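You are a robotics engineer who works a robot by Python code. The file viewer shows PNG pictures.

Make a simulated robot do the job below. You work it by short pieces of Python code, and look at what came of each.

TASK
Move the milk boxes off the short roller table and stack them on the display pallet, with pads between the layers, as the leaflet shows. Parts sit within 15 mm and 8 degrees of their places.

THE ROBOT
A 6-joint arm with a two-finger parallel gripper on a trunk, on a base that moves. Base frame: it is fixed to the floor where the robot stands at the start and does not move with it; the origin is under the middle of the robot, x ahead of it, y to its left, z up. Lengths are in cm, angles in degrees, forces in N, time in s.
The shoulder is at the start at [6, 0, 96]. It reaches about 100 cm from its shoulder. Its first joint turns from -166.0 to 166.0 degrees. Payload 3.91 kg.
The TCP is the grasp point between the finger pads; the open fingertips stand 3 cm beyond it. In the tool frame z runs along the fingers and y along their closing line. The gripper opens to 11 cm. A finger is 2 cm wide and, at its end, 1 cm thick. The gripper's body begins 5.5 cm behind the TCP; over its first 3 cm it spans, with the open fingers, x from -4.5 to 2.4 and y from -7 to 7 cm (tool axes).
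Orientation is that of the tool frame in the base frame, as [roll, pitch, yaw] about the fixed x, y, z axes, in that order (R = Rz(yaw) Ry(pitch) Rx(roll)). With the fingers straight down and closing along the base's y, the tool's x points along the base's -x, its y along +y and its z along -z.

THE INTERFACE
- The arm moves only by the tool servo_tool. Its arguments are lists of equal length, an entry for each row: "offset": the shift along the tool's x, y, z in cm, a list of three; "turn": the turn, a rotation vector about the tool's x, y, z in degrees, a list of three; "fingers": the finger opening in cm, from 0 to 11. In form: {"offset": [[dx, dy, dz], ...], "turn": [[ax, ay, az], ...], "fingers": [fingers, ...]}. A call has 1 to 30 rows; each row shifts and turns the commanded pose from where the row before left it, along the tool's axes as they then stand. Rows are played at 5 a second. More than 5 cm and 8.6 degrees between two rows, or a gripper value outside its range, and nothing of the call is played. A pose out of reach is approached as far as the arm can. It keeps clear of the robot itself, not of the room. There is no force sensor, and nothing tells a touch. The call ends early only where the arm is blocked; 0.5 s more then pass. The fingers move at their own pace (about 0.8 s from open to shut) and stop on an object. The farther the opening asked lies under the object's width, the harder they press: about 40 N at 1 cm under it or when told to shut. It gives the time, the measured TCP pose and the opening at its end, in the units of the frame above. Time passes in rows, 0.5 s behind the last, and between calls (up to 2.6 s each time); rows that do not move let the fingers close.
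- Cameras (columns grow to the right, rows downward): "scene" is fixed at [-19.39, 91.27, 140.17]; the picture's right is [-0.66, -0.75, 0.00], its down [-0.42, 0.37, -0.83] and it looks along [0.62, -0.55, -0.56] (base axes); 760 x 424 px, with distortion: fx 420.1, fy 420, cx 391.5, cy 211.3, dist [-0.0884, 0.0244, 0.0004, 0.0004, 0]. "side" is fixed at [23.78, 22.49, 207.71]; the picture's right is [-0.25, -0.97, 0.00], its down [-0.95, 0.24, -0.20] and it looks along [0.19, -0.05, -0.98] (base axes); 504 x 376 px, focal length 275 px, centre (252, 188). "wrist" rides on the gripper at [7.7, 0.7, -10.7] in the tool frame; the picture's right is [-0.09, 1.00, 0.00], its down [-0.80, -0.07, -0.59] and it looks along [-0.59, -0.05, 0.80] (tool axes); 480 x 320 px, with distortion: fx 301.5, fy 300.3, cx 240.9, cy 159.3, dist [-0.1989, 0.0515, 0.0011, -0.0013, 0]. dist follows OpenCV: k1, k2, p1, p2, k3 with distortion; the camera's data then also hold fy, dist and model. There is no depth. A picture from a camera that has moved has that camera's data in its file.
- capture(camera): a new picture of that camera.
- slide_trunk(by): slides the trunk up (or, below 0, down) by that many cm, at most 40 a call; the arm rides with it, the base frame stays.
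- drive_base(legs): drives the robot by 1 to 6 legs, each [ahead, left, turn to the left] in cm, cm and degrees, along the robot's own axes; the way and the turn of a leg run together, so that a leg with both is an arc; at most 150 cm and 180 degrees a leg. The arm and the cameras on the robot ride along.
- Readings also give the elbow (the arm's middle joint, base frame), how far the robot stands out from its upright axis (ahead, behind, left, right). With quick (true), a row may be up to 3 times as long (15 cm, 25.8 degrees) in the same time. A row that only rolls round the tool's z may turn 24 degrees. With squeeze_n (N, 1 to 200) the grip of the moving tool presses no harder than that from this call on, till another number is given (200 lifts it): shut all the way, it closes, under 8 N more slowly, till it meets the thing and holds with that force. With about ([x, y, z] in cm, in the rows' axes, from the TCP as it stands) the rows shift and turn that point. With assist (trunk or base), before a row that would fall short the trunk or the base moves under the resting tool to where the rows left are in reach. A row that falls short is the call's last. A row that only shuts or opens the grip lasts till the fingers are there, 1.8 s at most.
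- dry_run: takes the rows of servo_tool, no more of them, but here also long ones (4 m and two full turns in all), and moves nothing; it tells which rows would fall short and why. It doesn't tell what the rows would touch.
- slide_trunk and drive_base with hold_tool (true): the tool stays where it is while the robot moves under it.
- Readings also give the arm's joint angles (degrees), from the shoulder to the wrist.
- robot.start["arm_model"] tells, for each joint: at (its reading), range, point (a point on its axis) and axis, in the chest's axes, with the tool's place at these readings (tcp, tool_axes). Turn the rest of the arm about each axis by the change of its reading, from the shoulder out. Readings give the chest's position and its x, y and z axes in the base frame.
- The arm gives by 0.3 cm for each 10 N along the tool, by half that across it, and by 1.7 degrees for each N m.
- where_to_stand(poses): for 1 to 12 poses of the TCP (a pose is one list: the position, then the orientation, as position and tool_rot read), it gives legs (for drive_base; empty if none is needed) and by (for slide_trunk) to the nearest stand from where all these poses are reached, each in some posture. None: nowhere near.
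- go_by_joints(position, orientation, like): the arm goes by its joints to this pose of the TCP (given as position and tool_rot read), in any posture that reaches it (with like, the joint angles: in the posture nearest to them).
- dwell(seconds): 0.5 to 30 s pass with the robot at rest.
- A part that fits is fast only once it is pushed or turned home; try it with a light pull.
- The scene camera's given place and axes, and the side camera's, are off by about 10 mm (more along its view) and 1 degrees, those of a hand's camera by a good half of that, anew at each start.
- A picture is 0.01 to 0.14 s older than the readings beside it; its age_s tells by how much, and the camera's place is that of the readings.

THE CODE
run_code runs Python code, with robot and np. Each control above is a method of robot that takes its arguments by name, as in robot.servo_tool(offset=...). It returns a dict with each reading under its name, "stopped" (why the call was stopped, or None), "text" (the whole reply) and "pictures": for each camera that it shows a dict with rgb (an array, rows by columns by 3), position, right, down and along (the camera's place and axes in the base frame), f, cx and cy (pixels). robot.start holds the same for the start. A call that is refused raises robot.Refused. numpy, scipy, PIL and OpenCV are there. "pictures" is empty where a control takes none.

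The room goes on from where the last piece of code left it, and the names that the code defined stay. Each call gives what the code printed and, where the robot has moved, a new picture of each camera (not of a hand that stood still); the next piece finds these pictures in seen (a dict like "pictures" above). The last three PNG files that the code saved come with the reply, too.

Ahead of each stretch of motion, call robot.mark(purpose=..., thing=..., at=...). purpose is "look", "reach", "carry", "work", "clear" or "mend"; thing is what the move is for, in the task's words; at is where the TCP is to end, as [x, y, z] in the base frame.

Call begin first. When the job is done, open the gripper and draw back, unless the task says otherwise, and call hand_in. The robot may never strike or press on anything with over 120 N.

Request:
begin()

```text
The code runs in /workdir/runs/start0.
time_s: 0.0
position: [47.67, -9.4, 105.46]
tool_rot: [179.8, 0.1, -180.0]
width: 11.0
joint angles: [3.5, 17.5, 0.0, 84.9, -0.1, 77.6, -3.5]
elbow: [14.21, -0.94, 138.35]
trunk travel left (down, up): [-37.5, 16.5]
robot x, y, heading: [0.13, 0.09, -0.0]
stands out: [52.1, 28.0, 28.0, 28.1]
chest position: [-0.17, -0.1, 95.84]
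chest axes: [[1.0, 0.0, 0.0016], [0.0, 1.0, 0.0024], [-0.0016, -0.0024, 1.0]]
at 0 s; pictures: scene, wrist, side
```

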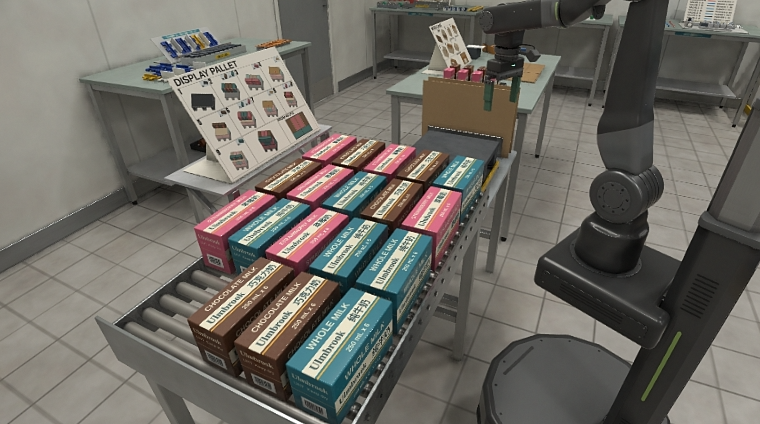

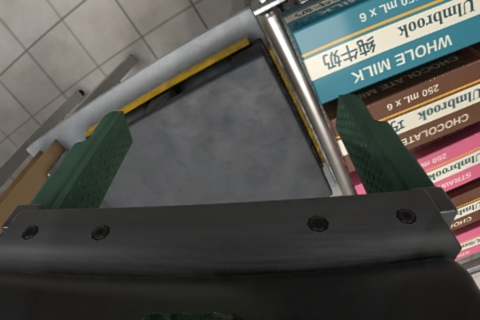

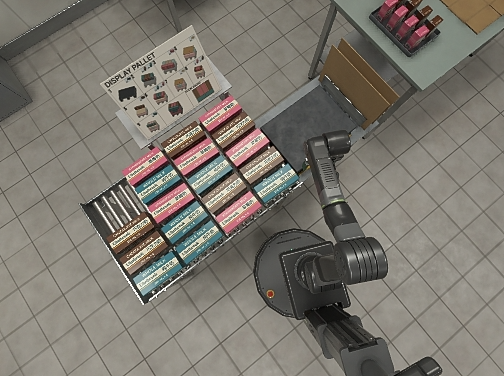

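```python
from PIL import Image
import cv2, os
print(robot.start.keys())
for k,v in robot.start.items():
    if k not in('pictures','text'): print(k, v)
for c,p in robot.start['pictures'].items():
    print(c,{k:v for k,v in p.items() if k!='rgb'}, p['rgb'].shape)
def crop(rgb,box,s,name):
    im=Image.fromarray(rgb).crop(box); im=im.resize((int(im.width*s),int(im.height*s)),Image.LANCZOS); im.save(name)
P=robot.start['pictures']
crop(P['scene']['rgb'],(160,40,340,190),7,'a.png')
crop(P['side']['rgb'],(90,15,240,150),8,'b.png')
crop(P['side']['rgb'],(60,0,440,320),3.5,'c.png')
print(os.listdir('.'))
```

```text
dict_keys(['stopped', 'text', 'time_s', 'position', 'tool_rot', 'width', 'joint angles', 'elbow', 'trunk travel left (down, up)', 'robot x, y, heading', 'stands out', 'chest position', 'chest axes', 'pictures', 'arm_model'])
stopped None
time_s 0.0
position [47.67, -9.4, 105.46]
tool_rot [179.8, 0.1, -180.0]
width 11.0
joint angles [3.5, 17.5, 0.0, 84.9, -0.1, 77.6, -3.5]
elbow [14.21, -0.94, 138.35]
trunk travel left (down, up) [-37.5, 16.5]
robot x, y, heading [0.13, 0.09, -0.0]
stands out [52.1, 28.0, 28.0, 28.1]
chest position [-0.17, -0.1, 95.84]
chest axes [[1.0, 0.0, 0.0016], [0.0, 1.0, 0.0024], [-0.0016, -0.0024, 1.0]]
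arm_model {'at': [3.5, 17.51, 0.0, 84.87, -0.09, 77.65, -3.48], 'range': [[-164.0, 164.0], [-84.0, 118.0], [0.0, 0.0], [2.0, 152.0], [-164.0, 164.0], [-115.0, 115.0], [-172.0, 172.0]], 'point': [[6.13, 0.18, -18.03], [6.16, 0.23, -0.03], [10.05, 0.02, 12.27], [14.38, -0.17, 42.47], [24.53, -0.81, 35.1], [47.99, -8.78, 29.84], [47.97, -8.81, 22.84]], 'axis': [[-0.0016, -0.0024, -1.0], [0.0611, 0.9981, -0.0025], [0.0, 0.0, 0.0], [0.0611, 0.9981, -0.0025], [0.9746, -0.0602, -0.2158], [0.0607, 0.9981, -0.0039], [-0.0021, -0.0038, -1.0]], 'slides': [False, False, False, False, False, False, False], 'tcp': [47.94, -8.86, 9.34], 'tool_axes': [[-1.0, 0.0001, 0.0021], [0.0001, 1.0, -0.0038], [-0.0021, -0.0038, -1.0]]}
scene {'position': array([-19.39,  91.27, 140.17]), 'right': array([-0.6645, -0.7472,  0.    ]), 'down': array([-0.4159,  0.3699, -0.8308]), 'along': array([ 0.6208, -0.5521, -0.5566]), 'f': 420.1, 'cx': 391.5, 'cy': 211.3, 'fy': 420.0, 'dist': array([-0.0884,  0.0244,  0.0004,  0.0004,  0.    ]), 'model': 'radial', 'age_s': 0.038} (424, 760, 3)
wrist {'position': array([ 39.84,  -8.7 , 116.19]), 'right': array([0.09  , 0.9959, 0.0017]), 'down': array([ 0.7993, -0.0732,  0.5964]), 'along': array([ 0.5941, -0.0523, -0.8027]), 'f': 301.5, 'cx': 240.9, 'cy': 159.3, 'fy': 300.3, 'dist': array([-0.1989,  0.0515,  0.0011, -0.0013,  0.    ]), 'model': 'radial', 'age_s': 0.05} (320, 480, 3)
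side {'position': array([ 23.78,  22.49, 207.71]), 'right': array([-0.2498, -0.9683,  0.    ]), 'down': array([-0.9495,  0.2449, -0.1963]), 'along': array([ 0.19  , -0.049 , -0.9806]), 'f': 274.6, 'cx': 252.0, 'cy': 188.0, 'age_s': 0.038} (376, 504, 3)
['now.json', '.link', '.new', 'a.png', '.mark', 'c.png', '.shown', 'printed.txt', 'pics', 'b.png']
at 0 s; pictures: a.png, b.png, c.png
```

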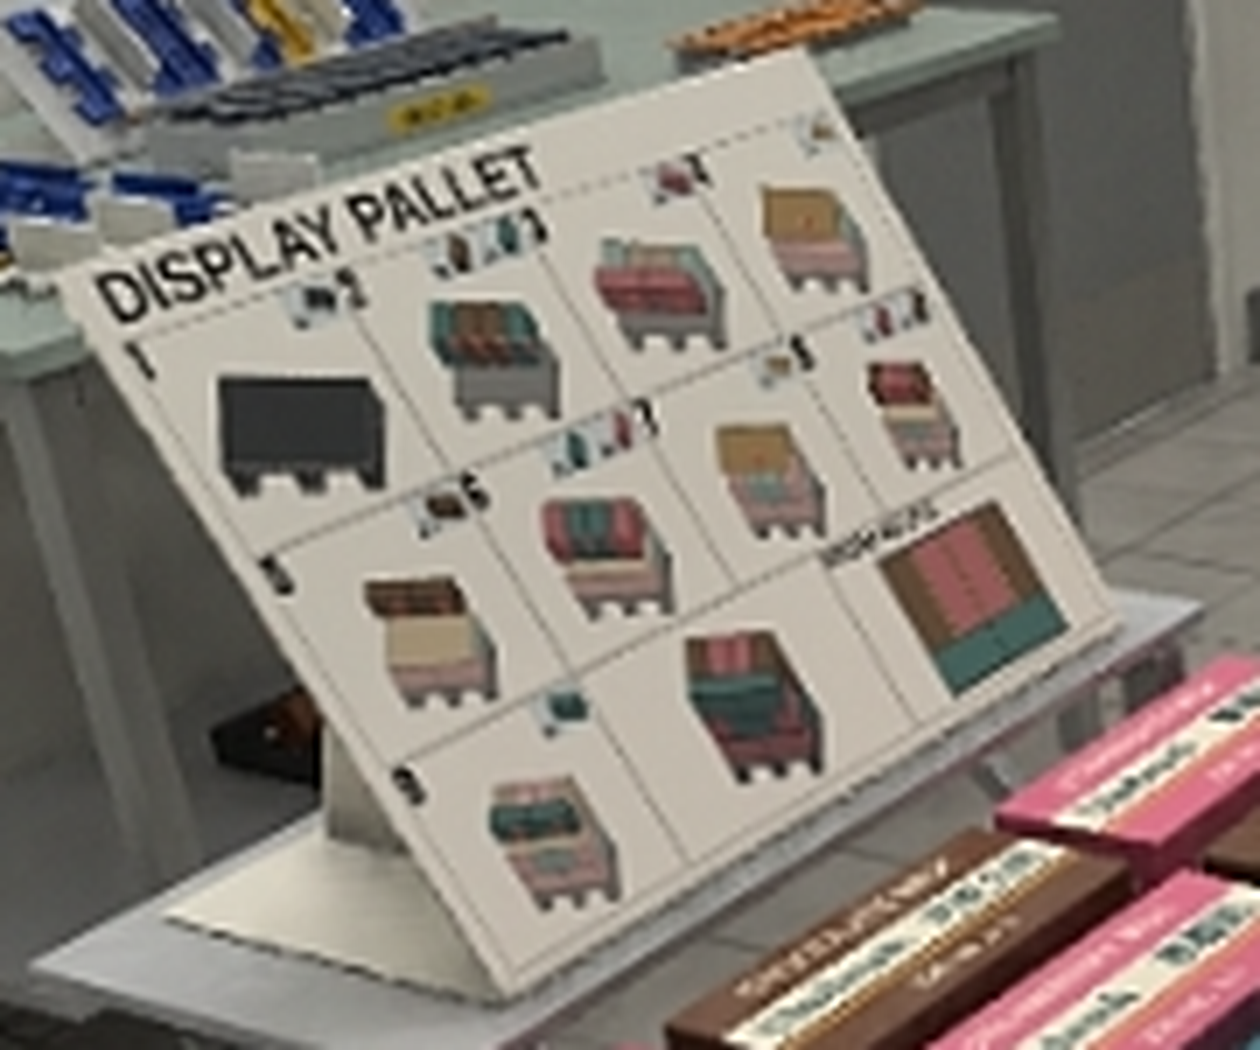

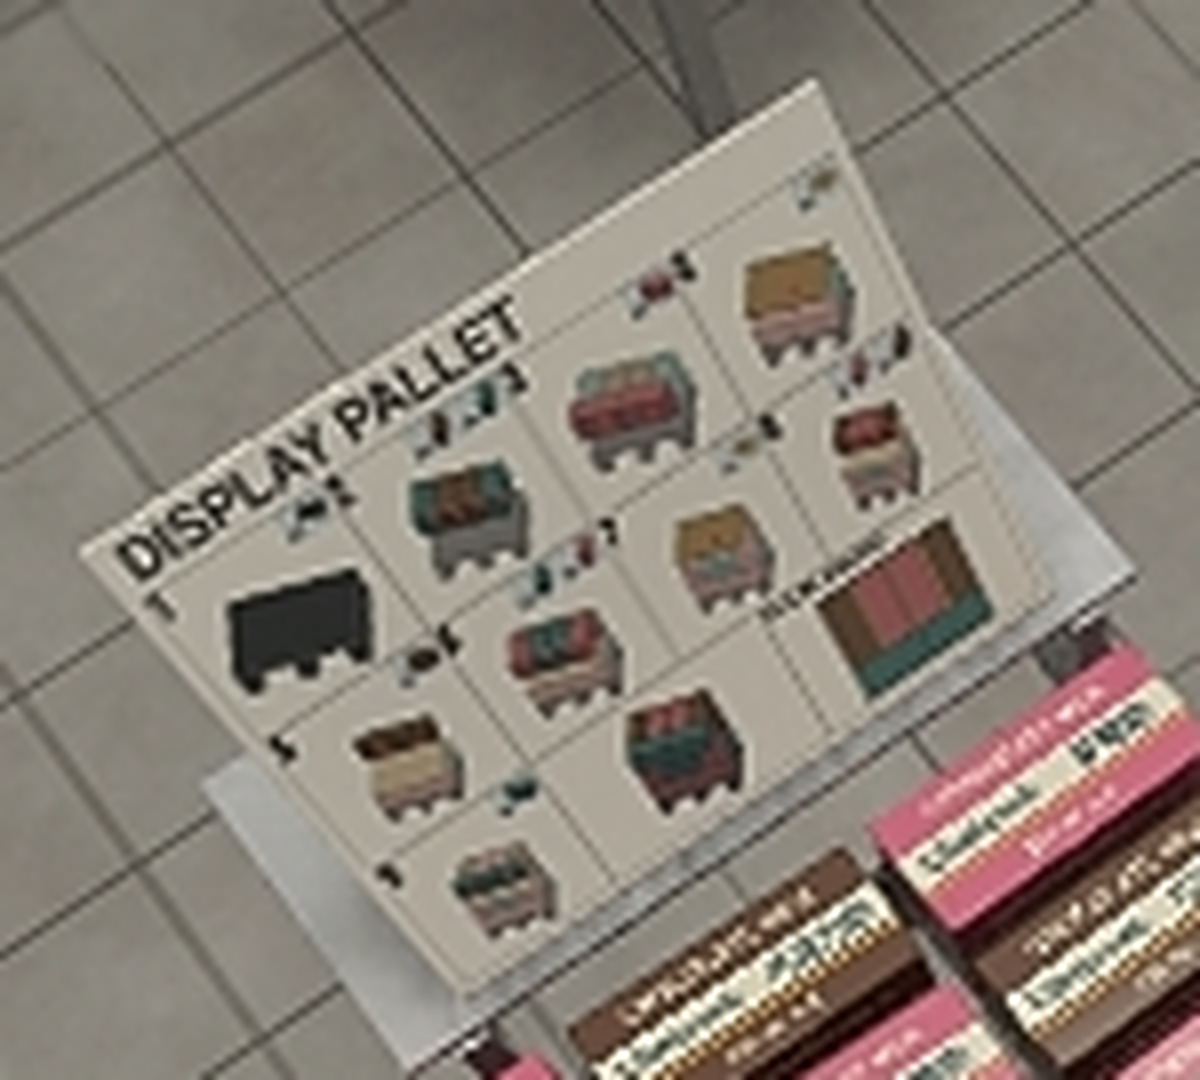

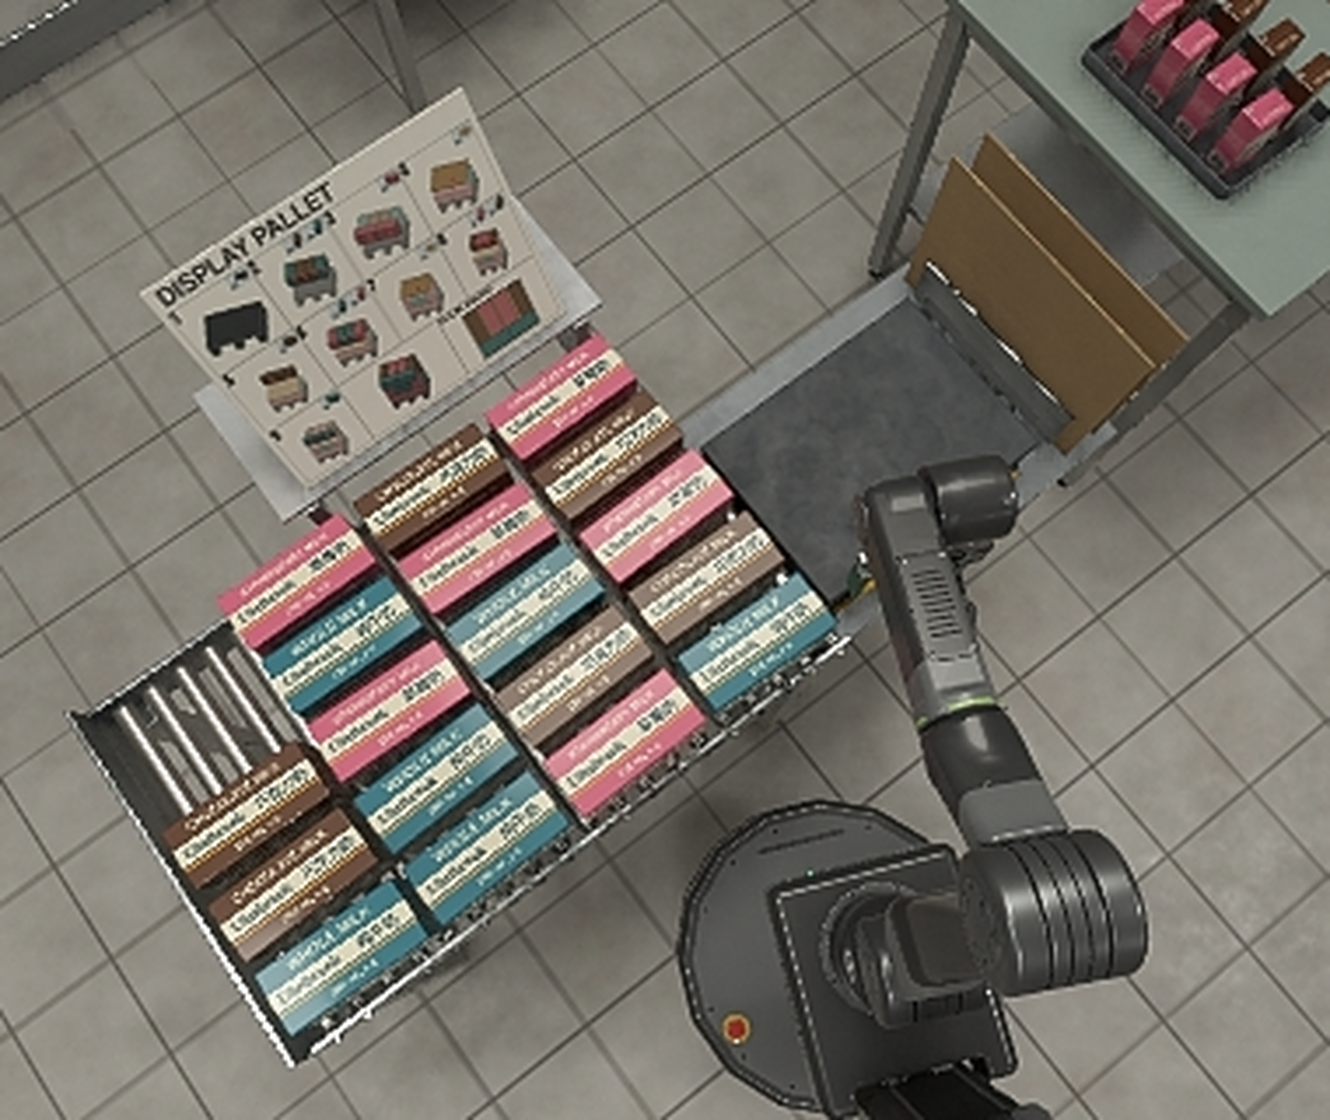

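```python
caps={c:[robot.capture(camera=c)['pictures'][c]['rgb'].astype(float) for i in range(6)] for c in ['scene','side','wrist']}
for c in caps: print(c, np.std(np.array(caps[c]),axis=0).mean())
avg={c:np.mean(caps[c],axis=0).round().astype(np.uint8) for c in caps}
def rect(rgb,pts,W,H,name):
    M=cv2.getPerspectiveTransform(np.float32(pts),np.float32([[0,0],[W,0],[W,H],[0,H]]))
    o=cv2.warpPerspective(rgb,M,(W,H),flags=cv2.INTER_LANCZOS4); Image.fromarray(o).save(name)
sc=np.array([[55,275],[805,48],[1125,630],[505,1000]])/7+[160,40]-0.5
sd=np.array([[80,548],[815,78],[1075,605],[462,1000]])/8+[90,15]-0.5
rect(avg['scene'],sc,1500,1100,'a.png'); rect(avg['side'],sd,1500,1100,'b.png')
crop(avg['scene'],(380,40,560,220),6,'c.png')
```

```text
scene 0.671566558479557
side 0.662471517286612
wrist 5.010645316999085
at 0 s; pictures: a.png, b.png, c.png
```

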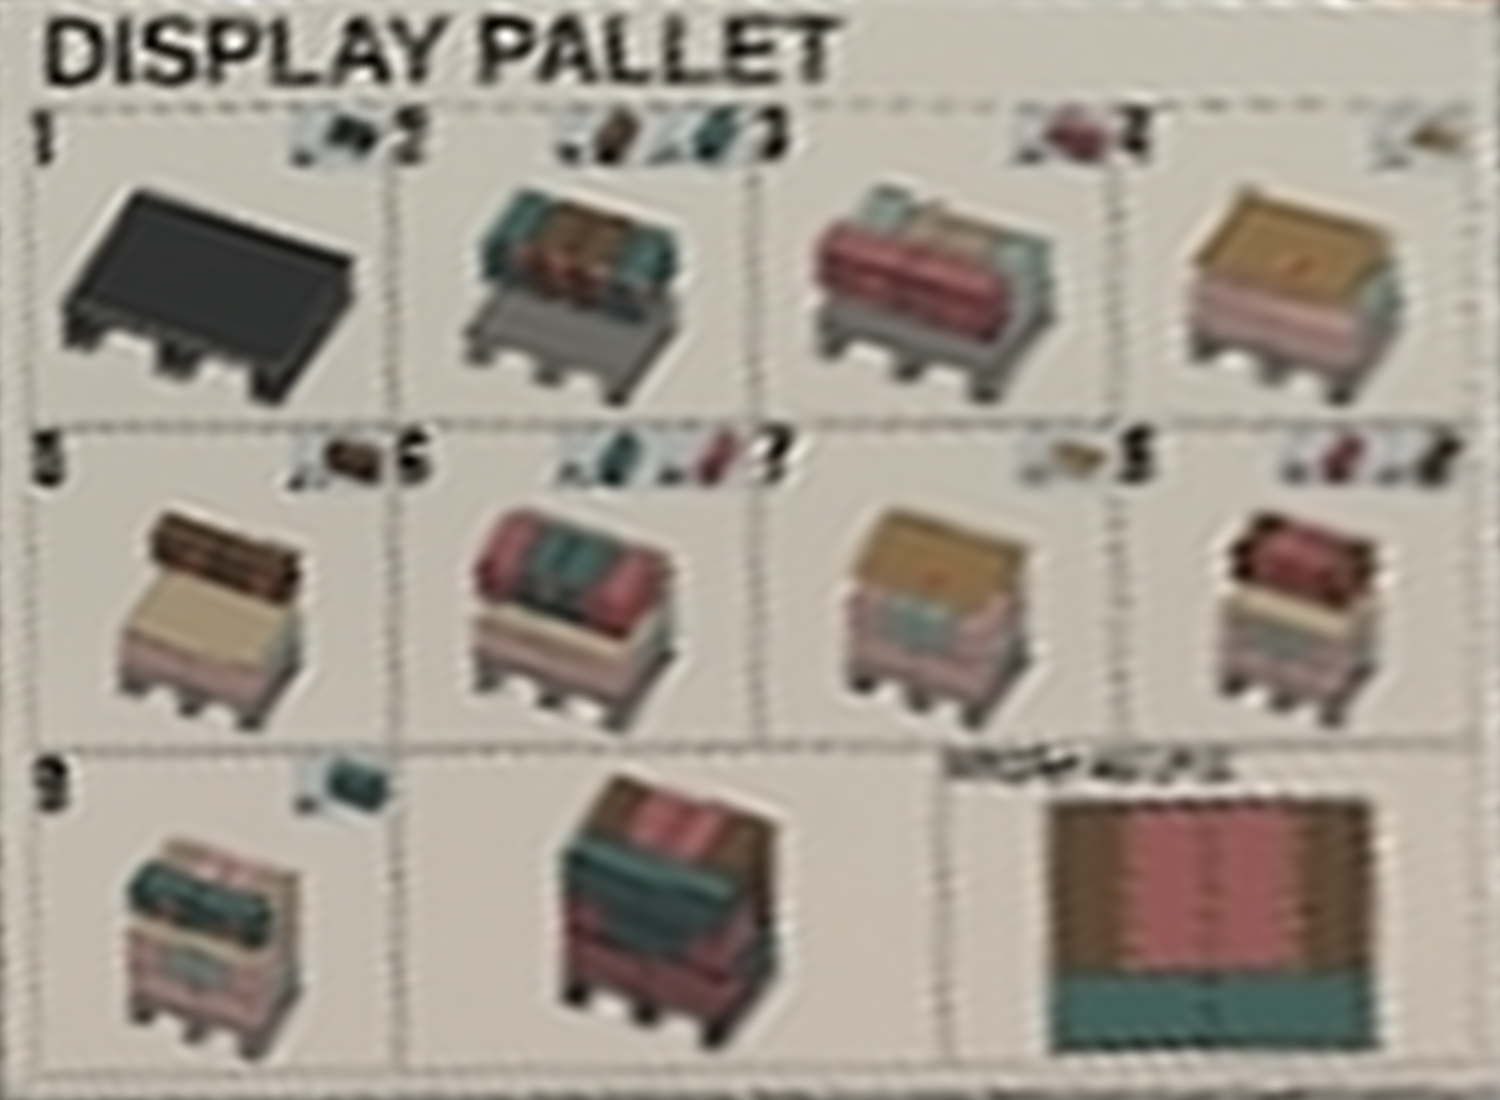

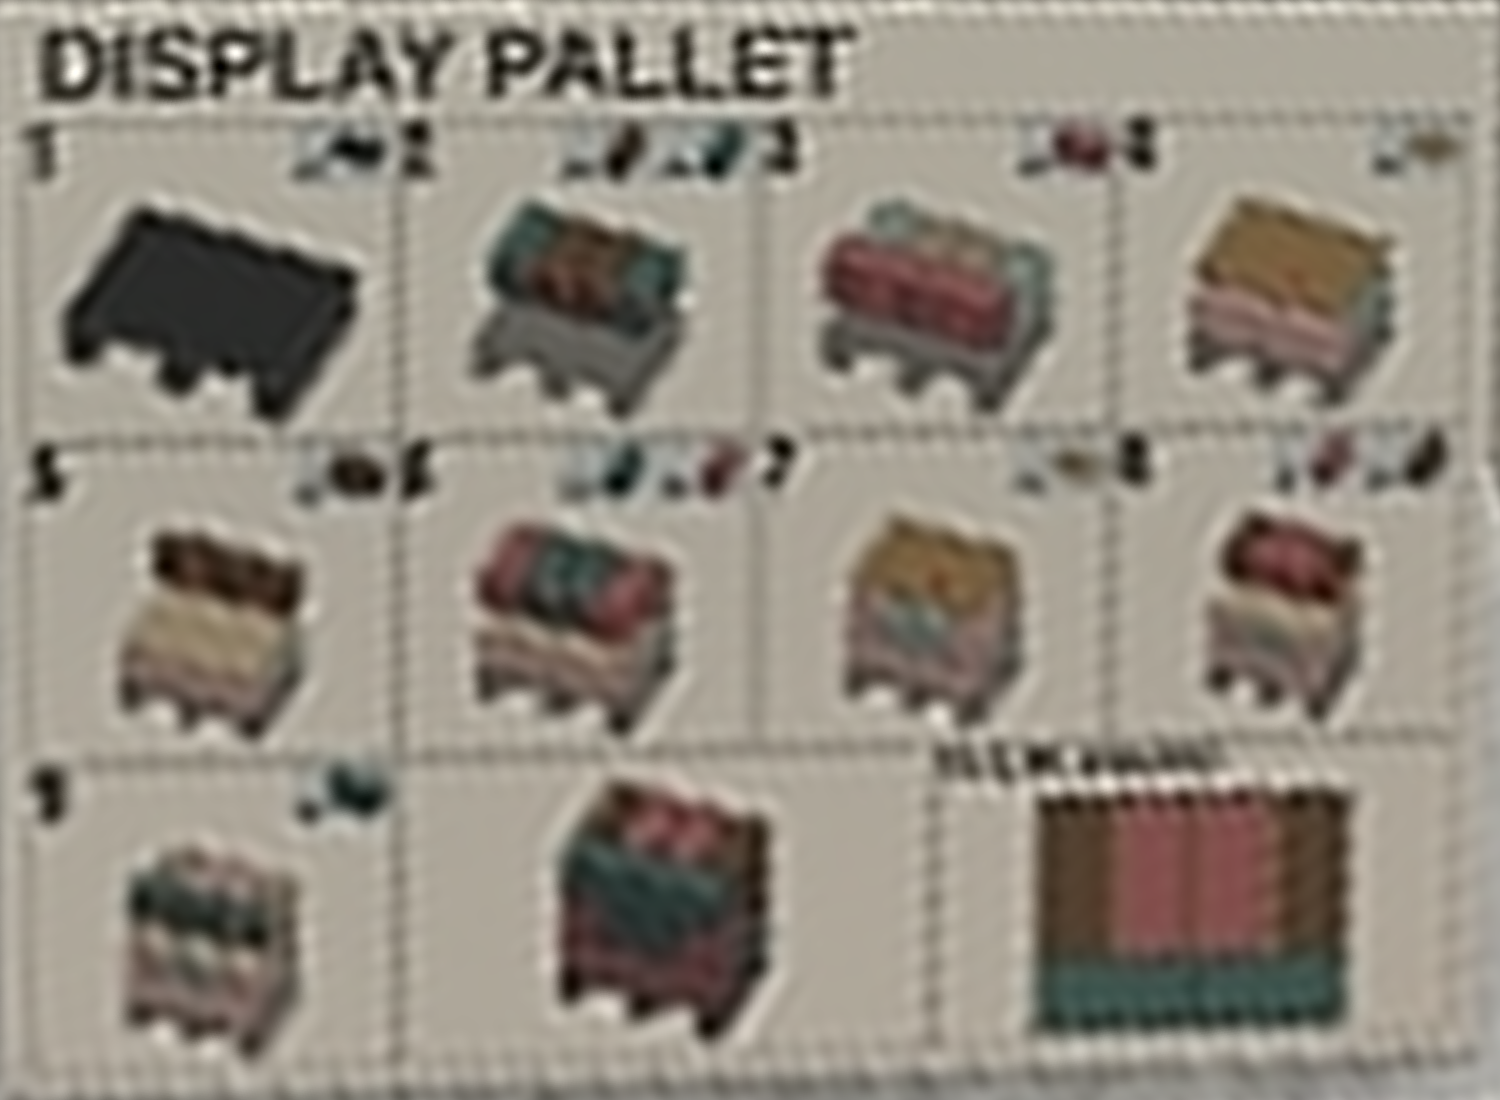

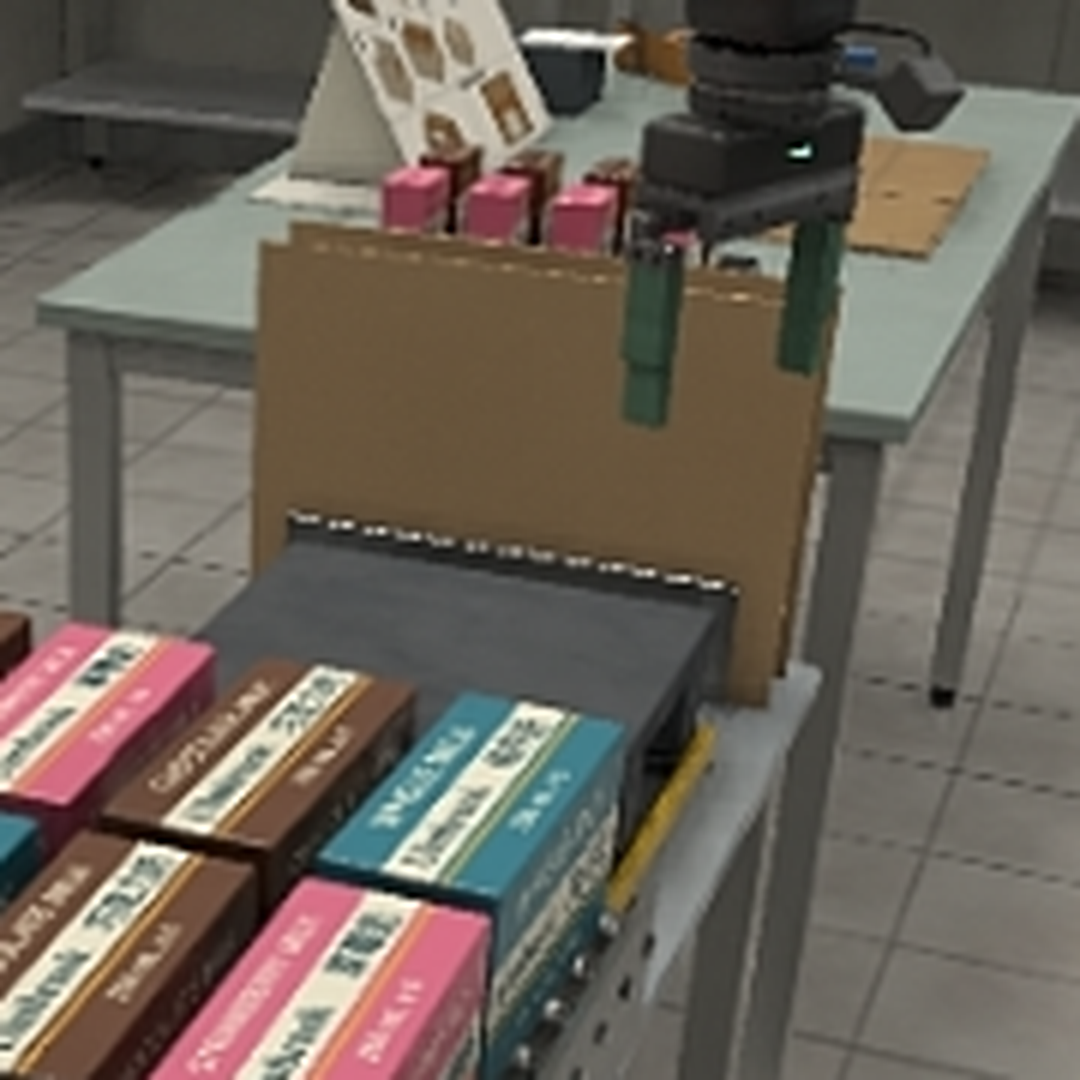

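```python
from scipy.spatial.transform import Rotation as Rot
from scipy.optimize import least_squares
from PIL import ImageDraw
class Cam:
    def __init__(s,p):
        s.pos=np.array(p['position'],float); R=np.array([p['right'],p['down'],p['along']],float)
        u,_,vt=np.linalg.svd(R); s.R=u@vt
        s.K=np.array([[p['f'],0,p['cx']],[0,p.get('fy',p['f']),p['cy']],[0,0,1.]]); s.d=np.array(p.get('dist',np.zeros(5)),float)
        s.rgb=p.get('rgb')
    def proj(s,X):
        X=np.atleast_2d(X); c=(X-s.pos)@s.R.T; x=c[:,0]/c[:,2]; y=c[:,1]/c[:,2]; r2=x*x+y*y
        k1,k2,p1,p2,k3=s.d; g=1+k1*r2+k2*r2**2+k3*r2**3
        xd=x*g+2*p1*x*y+p2*(r2+2*x*x); yd=y*g+p1*(r2+2*y*y)+2*p2*x*y
        return np.c_[s.K[0,0]*xd+s.K[0,2], s.K[1,1]*yd+s.K[1,2]]
    def ray(s,uv):
        uv=np.atleast_2d(np.array(uv,float))
        n=cv2.undistortPointsIter(uv.reshape(-1,1,2),s.K,s.d,None,None,(3,50,1e-9)).reshape(-1,2)
        d=np.c_[n,np.ones(len(n))]@s.R; return d/np.linalg.norm(d,axis=1)[:,None]
    def onz(s,uv,z):
        d=s.ray(uv); return s.pos+d*((z-s.pos[2])/d[:,2])[:,None]
    def moved(s,v):
        import copy; c=copy.copy(s); c.pos=s.pos+v[:3]; c.R=s.R@Rot.from_rotvec(np.radians(v[3:6])).as_matrix().T; return c
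def tri(obs):
    A=np.zeros((3,3)); b=np.zeros(3)
    for c,uv in obs:
        d=c.ray(uv)[0]; M=np.eye(3)-np.outer(d,d); A+=M; b+=M@c.pos
    X=np.linalg.solve(A,b); return X,[np.round(c.proj(X)[0]-uv,1) for c,uv in obs]
def zoom(rgb,box,s,name,step=10,lines=None,pts=None):
    im=Image.fromarray(rgb).crop(box); im=im.resize((int(im.width*s),int(im.height*s)),Image.BICUBIC); d=ImageDraw.Draw(im)
    f=lambda p:((p[0]+0.5-box[0])*s,(p[1]+0.5-box[1])*s)
    if step:
      for x in range(-(-box[0]//step)*step,box[2],step):
        d.text((f((x,0))[0]-8,0),str(x),fill=(255,255,0))
        for y in range(-(-box[1]//step)*step,box[3],step):
            a,b=f((x,y)); d.ellipse([a-1,b-1,a+1,b+1],fill=(0,255,0))
      for y in range(-(-box[1]//step)*step,box[3],step): d.text((0,f((0,y))[1]-5),str(y),fill=(255,255,0))
    for L in (lines or []): d.line([f(p) for p in L],fill=(0,255,0),width=1)
    for p in (pts if pts is not None else []):
        a,b=f(p); d.ellipse([a-3,b-3,a+3,b+3],outline=(255,0,0))
    if name: im.save(name)
    return im
SC0=Cam(P['scene']); SD0=Cam(P['side']); W0=Cam(P['wrist'])
zoom(avg['scene'],(180,200,440,424),5,'a.png')
zoom(avg['scene'],(240,120,520,300),5,'b.png')
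zoom(avg['side'],(70,85,320,315),5.5,'c.png')
```

```text
at 0 s; pictures: a.png, b.png, c.png
```

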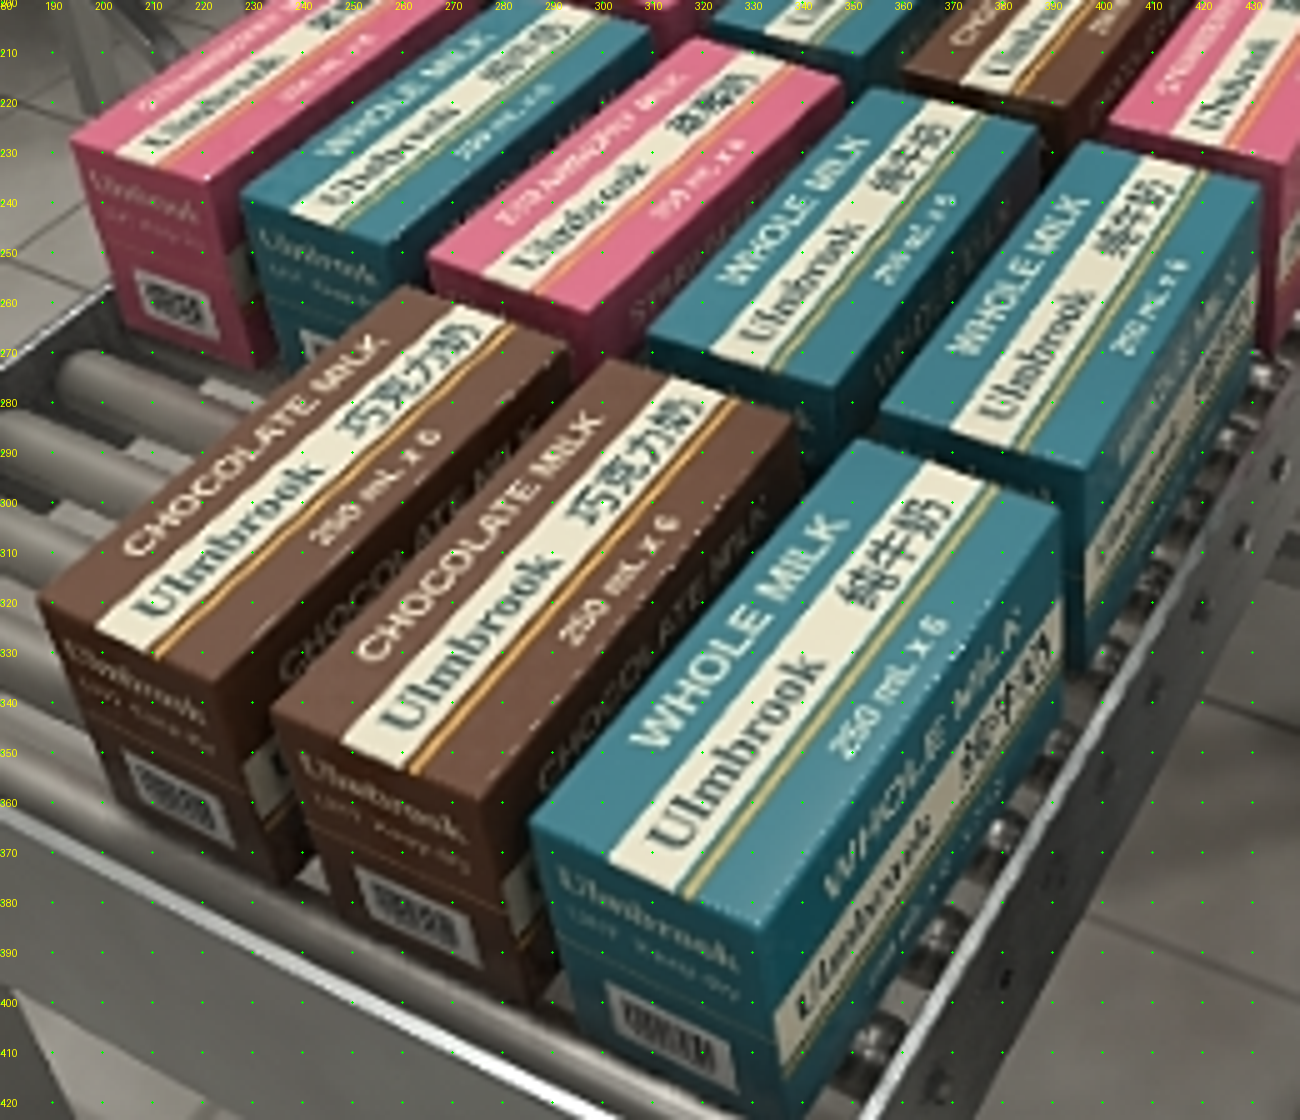

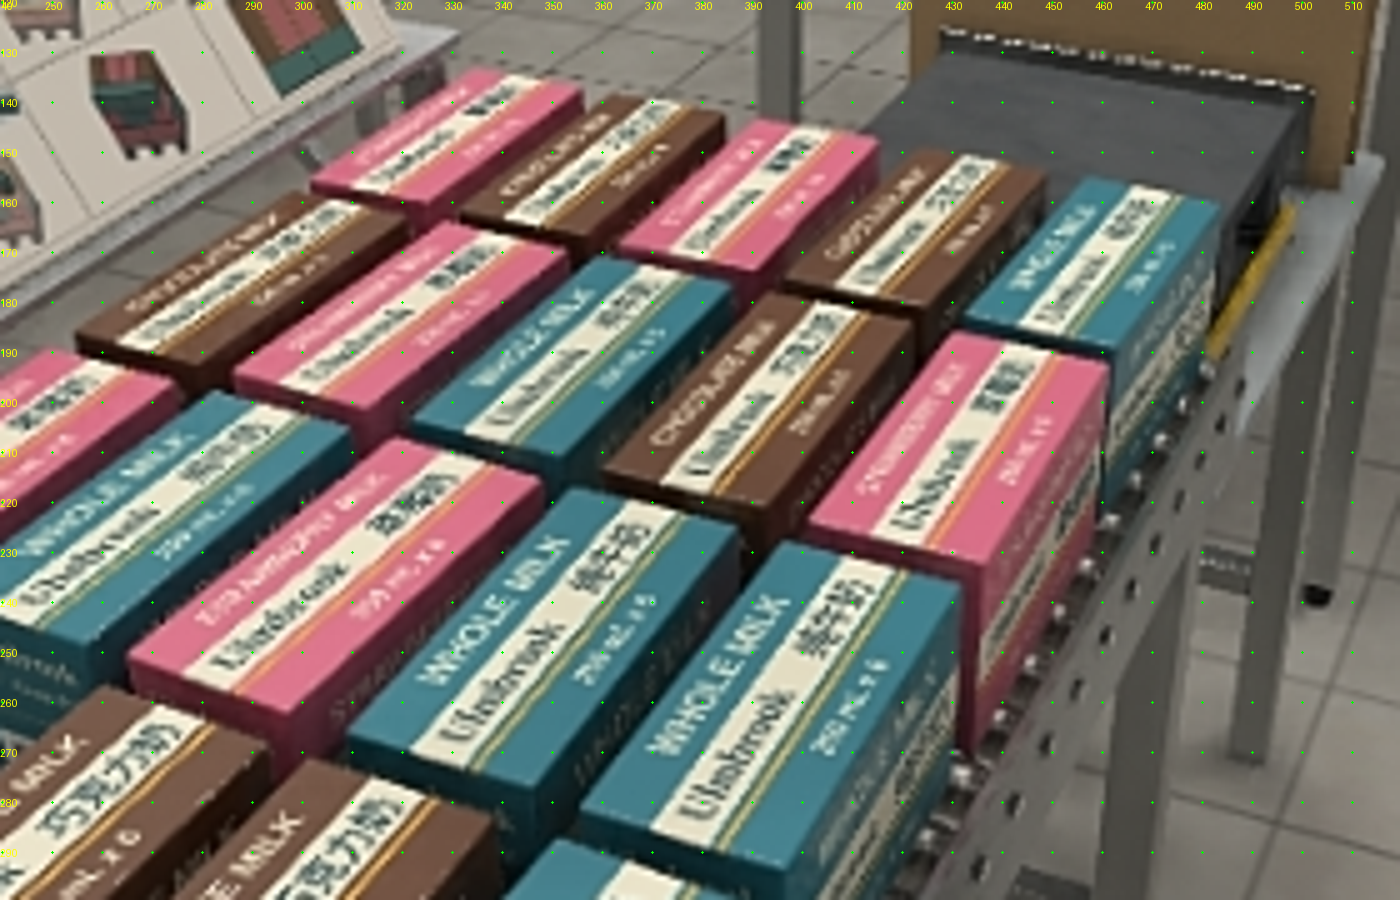

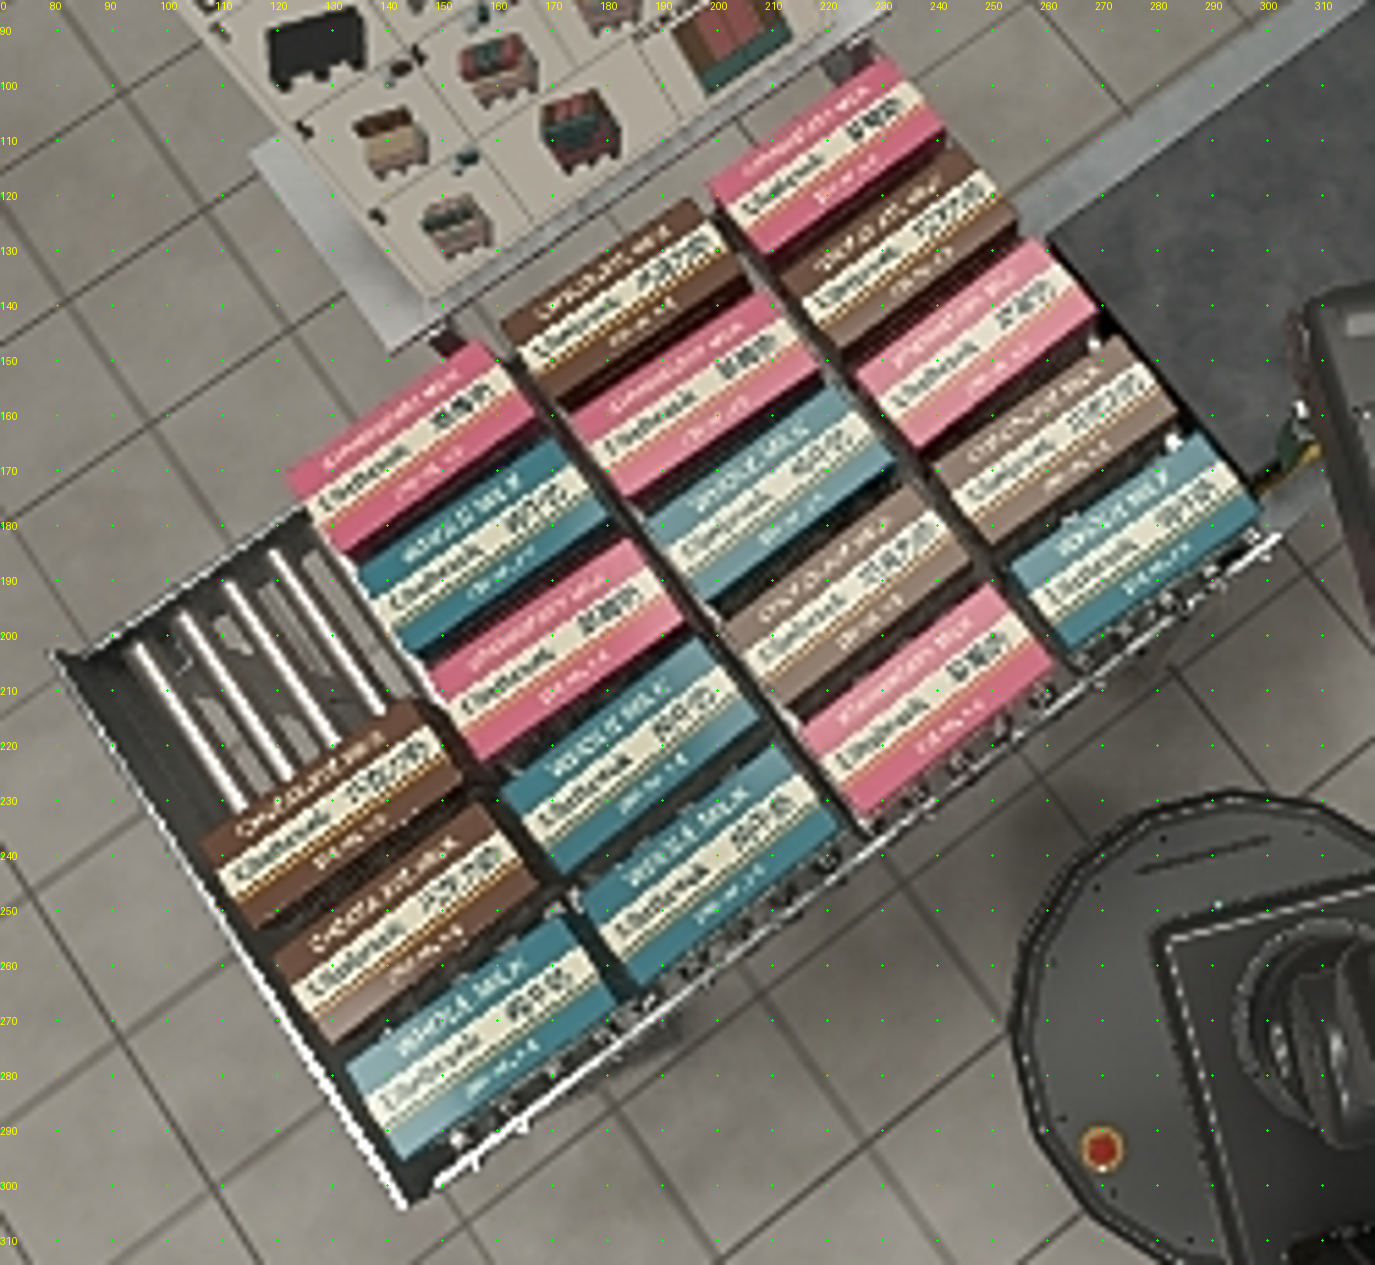

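```python
def U(p,box,s): return np.array(p,float)/s+np.array(box[:2])-0.5
A=lambda *p:[U(q,(180,200),5) for q in p]; B=lambda *p:[U(q,(240,120),5) for q in p]; C=lambda *p:[U(q,(70,85),5.5) for q in p]
scn={ (0,0):A((531,824),(760,929),(1060,512),(857,437)),(0,1):A((273,710),(478,800),(793,413),(610,357)),(0,2):A((38,598),(213,683),(570,345),(408,285)),
(1,0):A((880,405),(1083,470),(1260,183),(1085,140)),(1,1):A((648,335),(833,388),(1038,127),(872,88)),(1,2):A((428,260),(588,312),(843,80),(695,37)),
(1,3):A((241,196),(383,243),(650,27))+B((218,390)),(1,4):A((70,140),(208,182))+B((178,382),(55,347)),
(2,0):B((805,520),(982,564),(1108,367),(955,332)),(2,1):B((603,468),(765,508),(912,320),(768,290)),(2,2):B((411,420),(555,458),(732,285),(602,255)),
(2,3):B((234,375),(365,410),(570,250),(445,220)),(2,4):B((76,335),(197,367),(407,215),(295,190)),
(3,0):B((965,315),(1115,349),(1218,202),(1088,176)),(3,1):B((783,280),(922,306),(1047,172),(920,148)),(3,2):B((617,243),(750,272),(878,140),(760,118)),
(3,3):B((460,212),(580,237),(725,115),(615,93)),(3,4):B((310,183),(420,205),(583,88),(475,68))}
sid={(0,0):C((345,1068),(403,1162),(618,1005),(560,915)),(0,1):C((272,955),(330,1045),(542,885),(483,800)),(0,2):C((200,843),(255,930),(465,780),(412,697)),
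(1,2):C((425,678),(480,762),(685,620),(628,538)),(1,4):C((285,472),(340,555),(535,415),(480,340)),(2,0):C((800,730),(860,820),(1053,662),(992,580)),
(3,0):C((1008,567),(1068,650),(1260,507),(1200,427)),(3,2):C((855,375),(915,450),(1098,308),(1038,235)),(3,4):C((708,182),(765,258),(945,125),(888,55))}
col={(0,0):'T',(0,1):'B',(0,2):'B',(1,0):'T',(1,1):'T',(1,2):'P',(1,3):'T',(1,4):'P',(2,0):'P',(2,1):'B',(2,2):'T',(2,3):'P',(2,4):'B',(3,0):'T',(3,1):'B',(3,2):'P',(3,3):'B',(3,4):'P'}
for k in sid:
    X=np.array([tri([(SC0,a),(SD0,b)])[0] for a,b in zip(scn[k],sid[k])])
    print(k,X.mean(0).round(1),np.linalg.norm(X-np.roll(X,-1,0),axis=1).round(1),np.degrees(np.arctan2(*(X[2]+X[3]-X[0]-X[1])[[1,0]])).round(1), tri([(SC0,scn[k][0]),(SD0,sid[k][0])])[1])
zoom(avg['scene'],(405,30,545,180),8,'a.png')
zoom(avg['side'],(245,25,415,195),7,'b.png')
zoom(avg['wrist'],(0,0,480,320),3,'c.png',step=20)
```

```text
(0, 0) [21.8 65.6 83.5] [ 8.6 19.9  8.7 20. ] -68.4 [array([1. , 0.2]), array([-0.3, -0.2])]
(0, 1) [32.1 69.9 83.3] [ 8.7 20.1  8.6 20.1] -66.4 [array([0.6, 0.1]), array([-0.2, -0.1])]
(0, 2) [42.1 74.3 83.1] [ 8.6 19.9  8.5 20.1] -67.9 [array([0.9, 0.2]), array([-0.4, -0.1])]
(1, 2) [50.8 54.2 82.8] [ 8.7 20.1  8.7 20.2] -68.2 [array([0.1, 0. ]), array([-0., -0.])]
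(1, 4) [71.3 62.8 82.3] [ 9.3 20.   8.5 19.9] -67.0 [array([-0.4, -0.1]), array([0.2, 0.1])]
(2, 0) [39.2 25.2 82.6] [ 9.  20.6  8.7 20.4] -65.7 [array([0.8, 0.2]), array([-0.3, -0.2])]
(3, 0) [48.1  4.7 82.1] [ 8.7 20.7  8.6 20.9] -67.7 [array([0.3, 0.1]), array([-0.1, -0.1])]
(3, 2) [68.6 13.3 81.6] [ 8.6 20.7  8.6 20.9] -65.1 [array([0.3, 0.1]), array([-0.2, -0.1])]
(3, 4) [89.4 22.  81. ] [ 8.9 20.7  8.8 20.4] -65.9 [array([-0.5, -0.1]), array([0.3, 0.2])]
at 0 s; pictures: a.png, b.png, c.png
```

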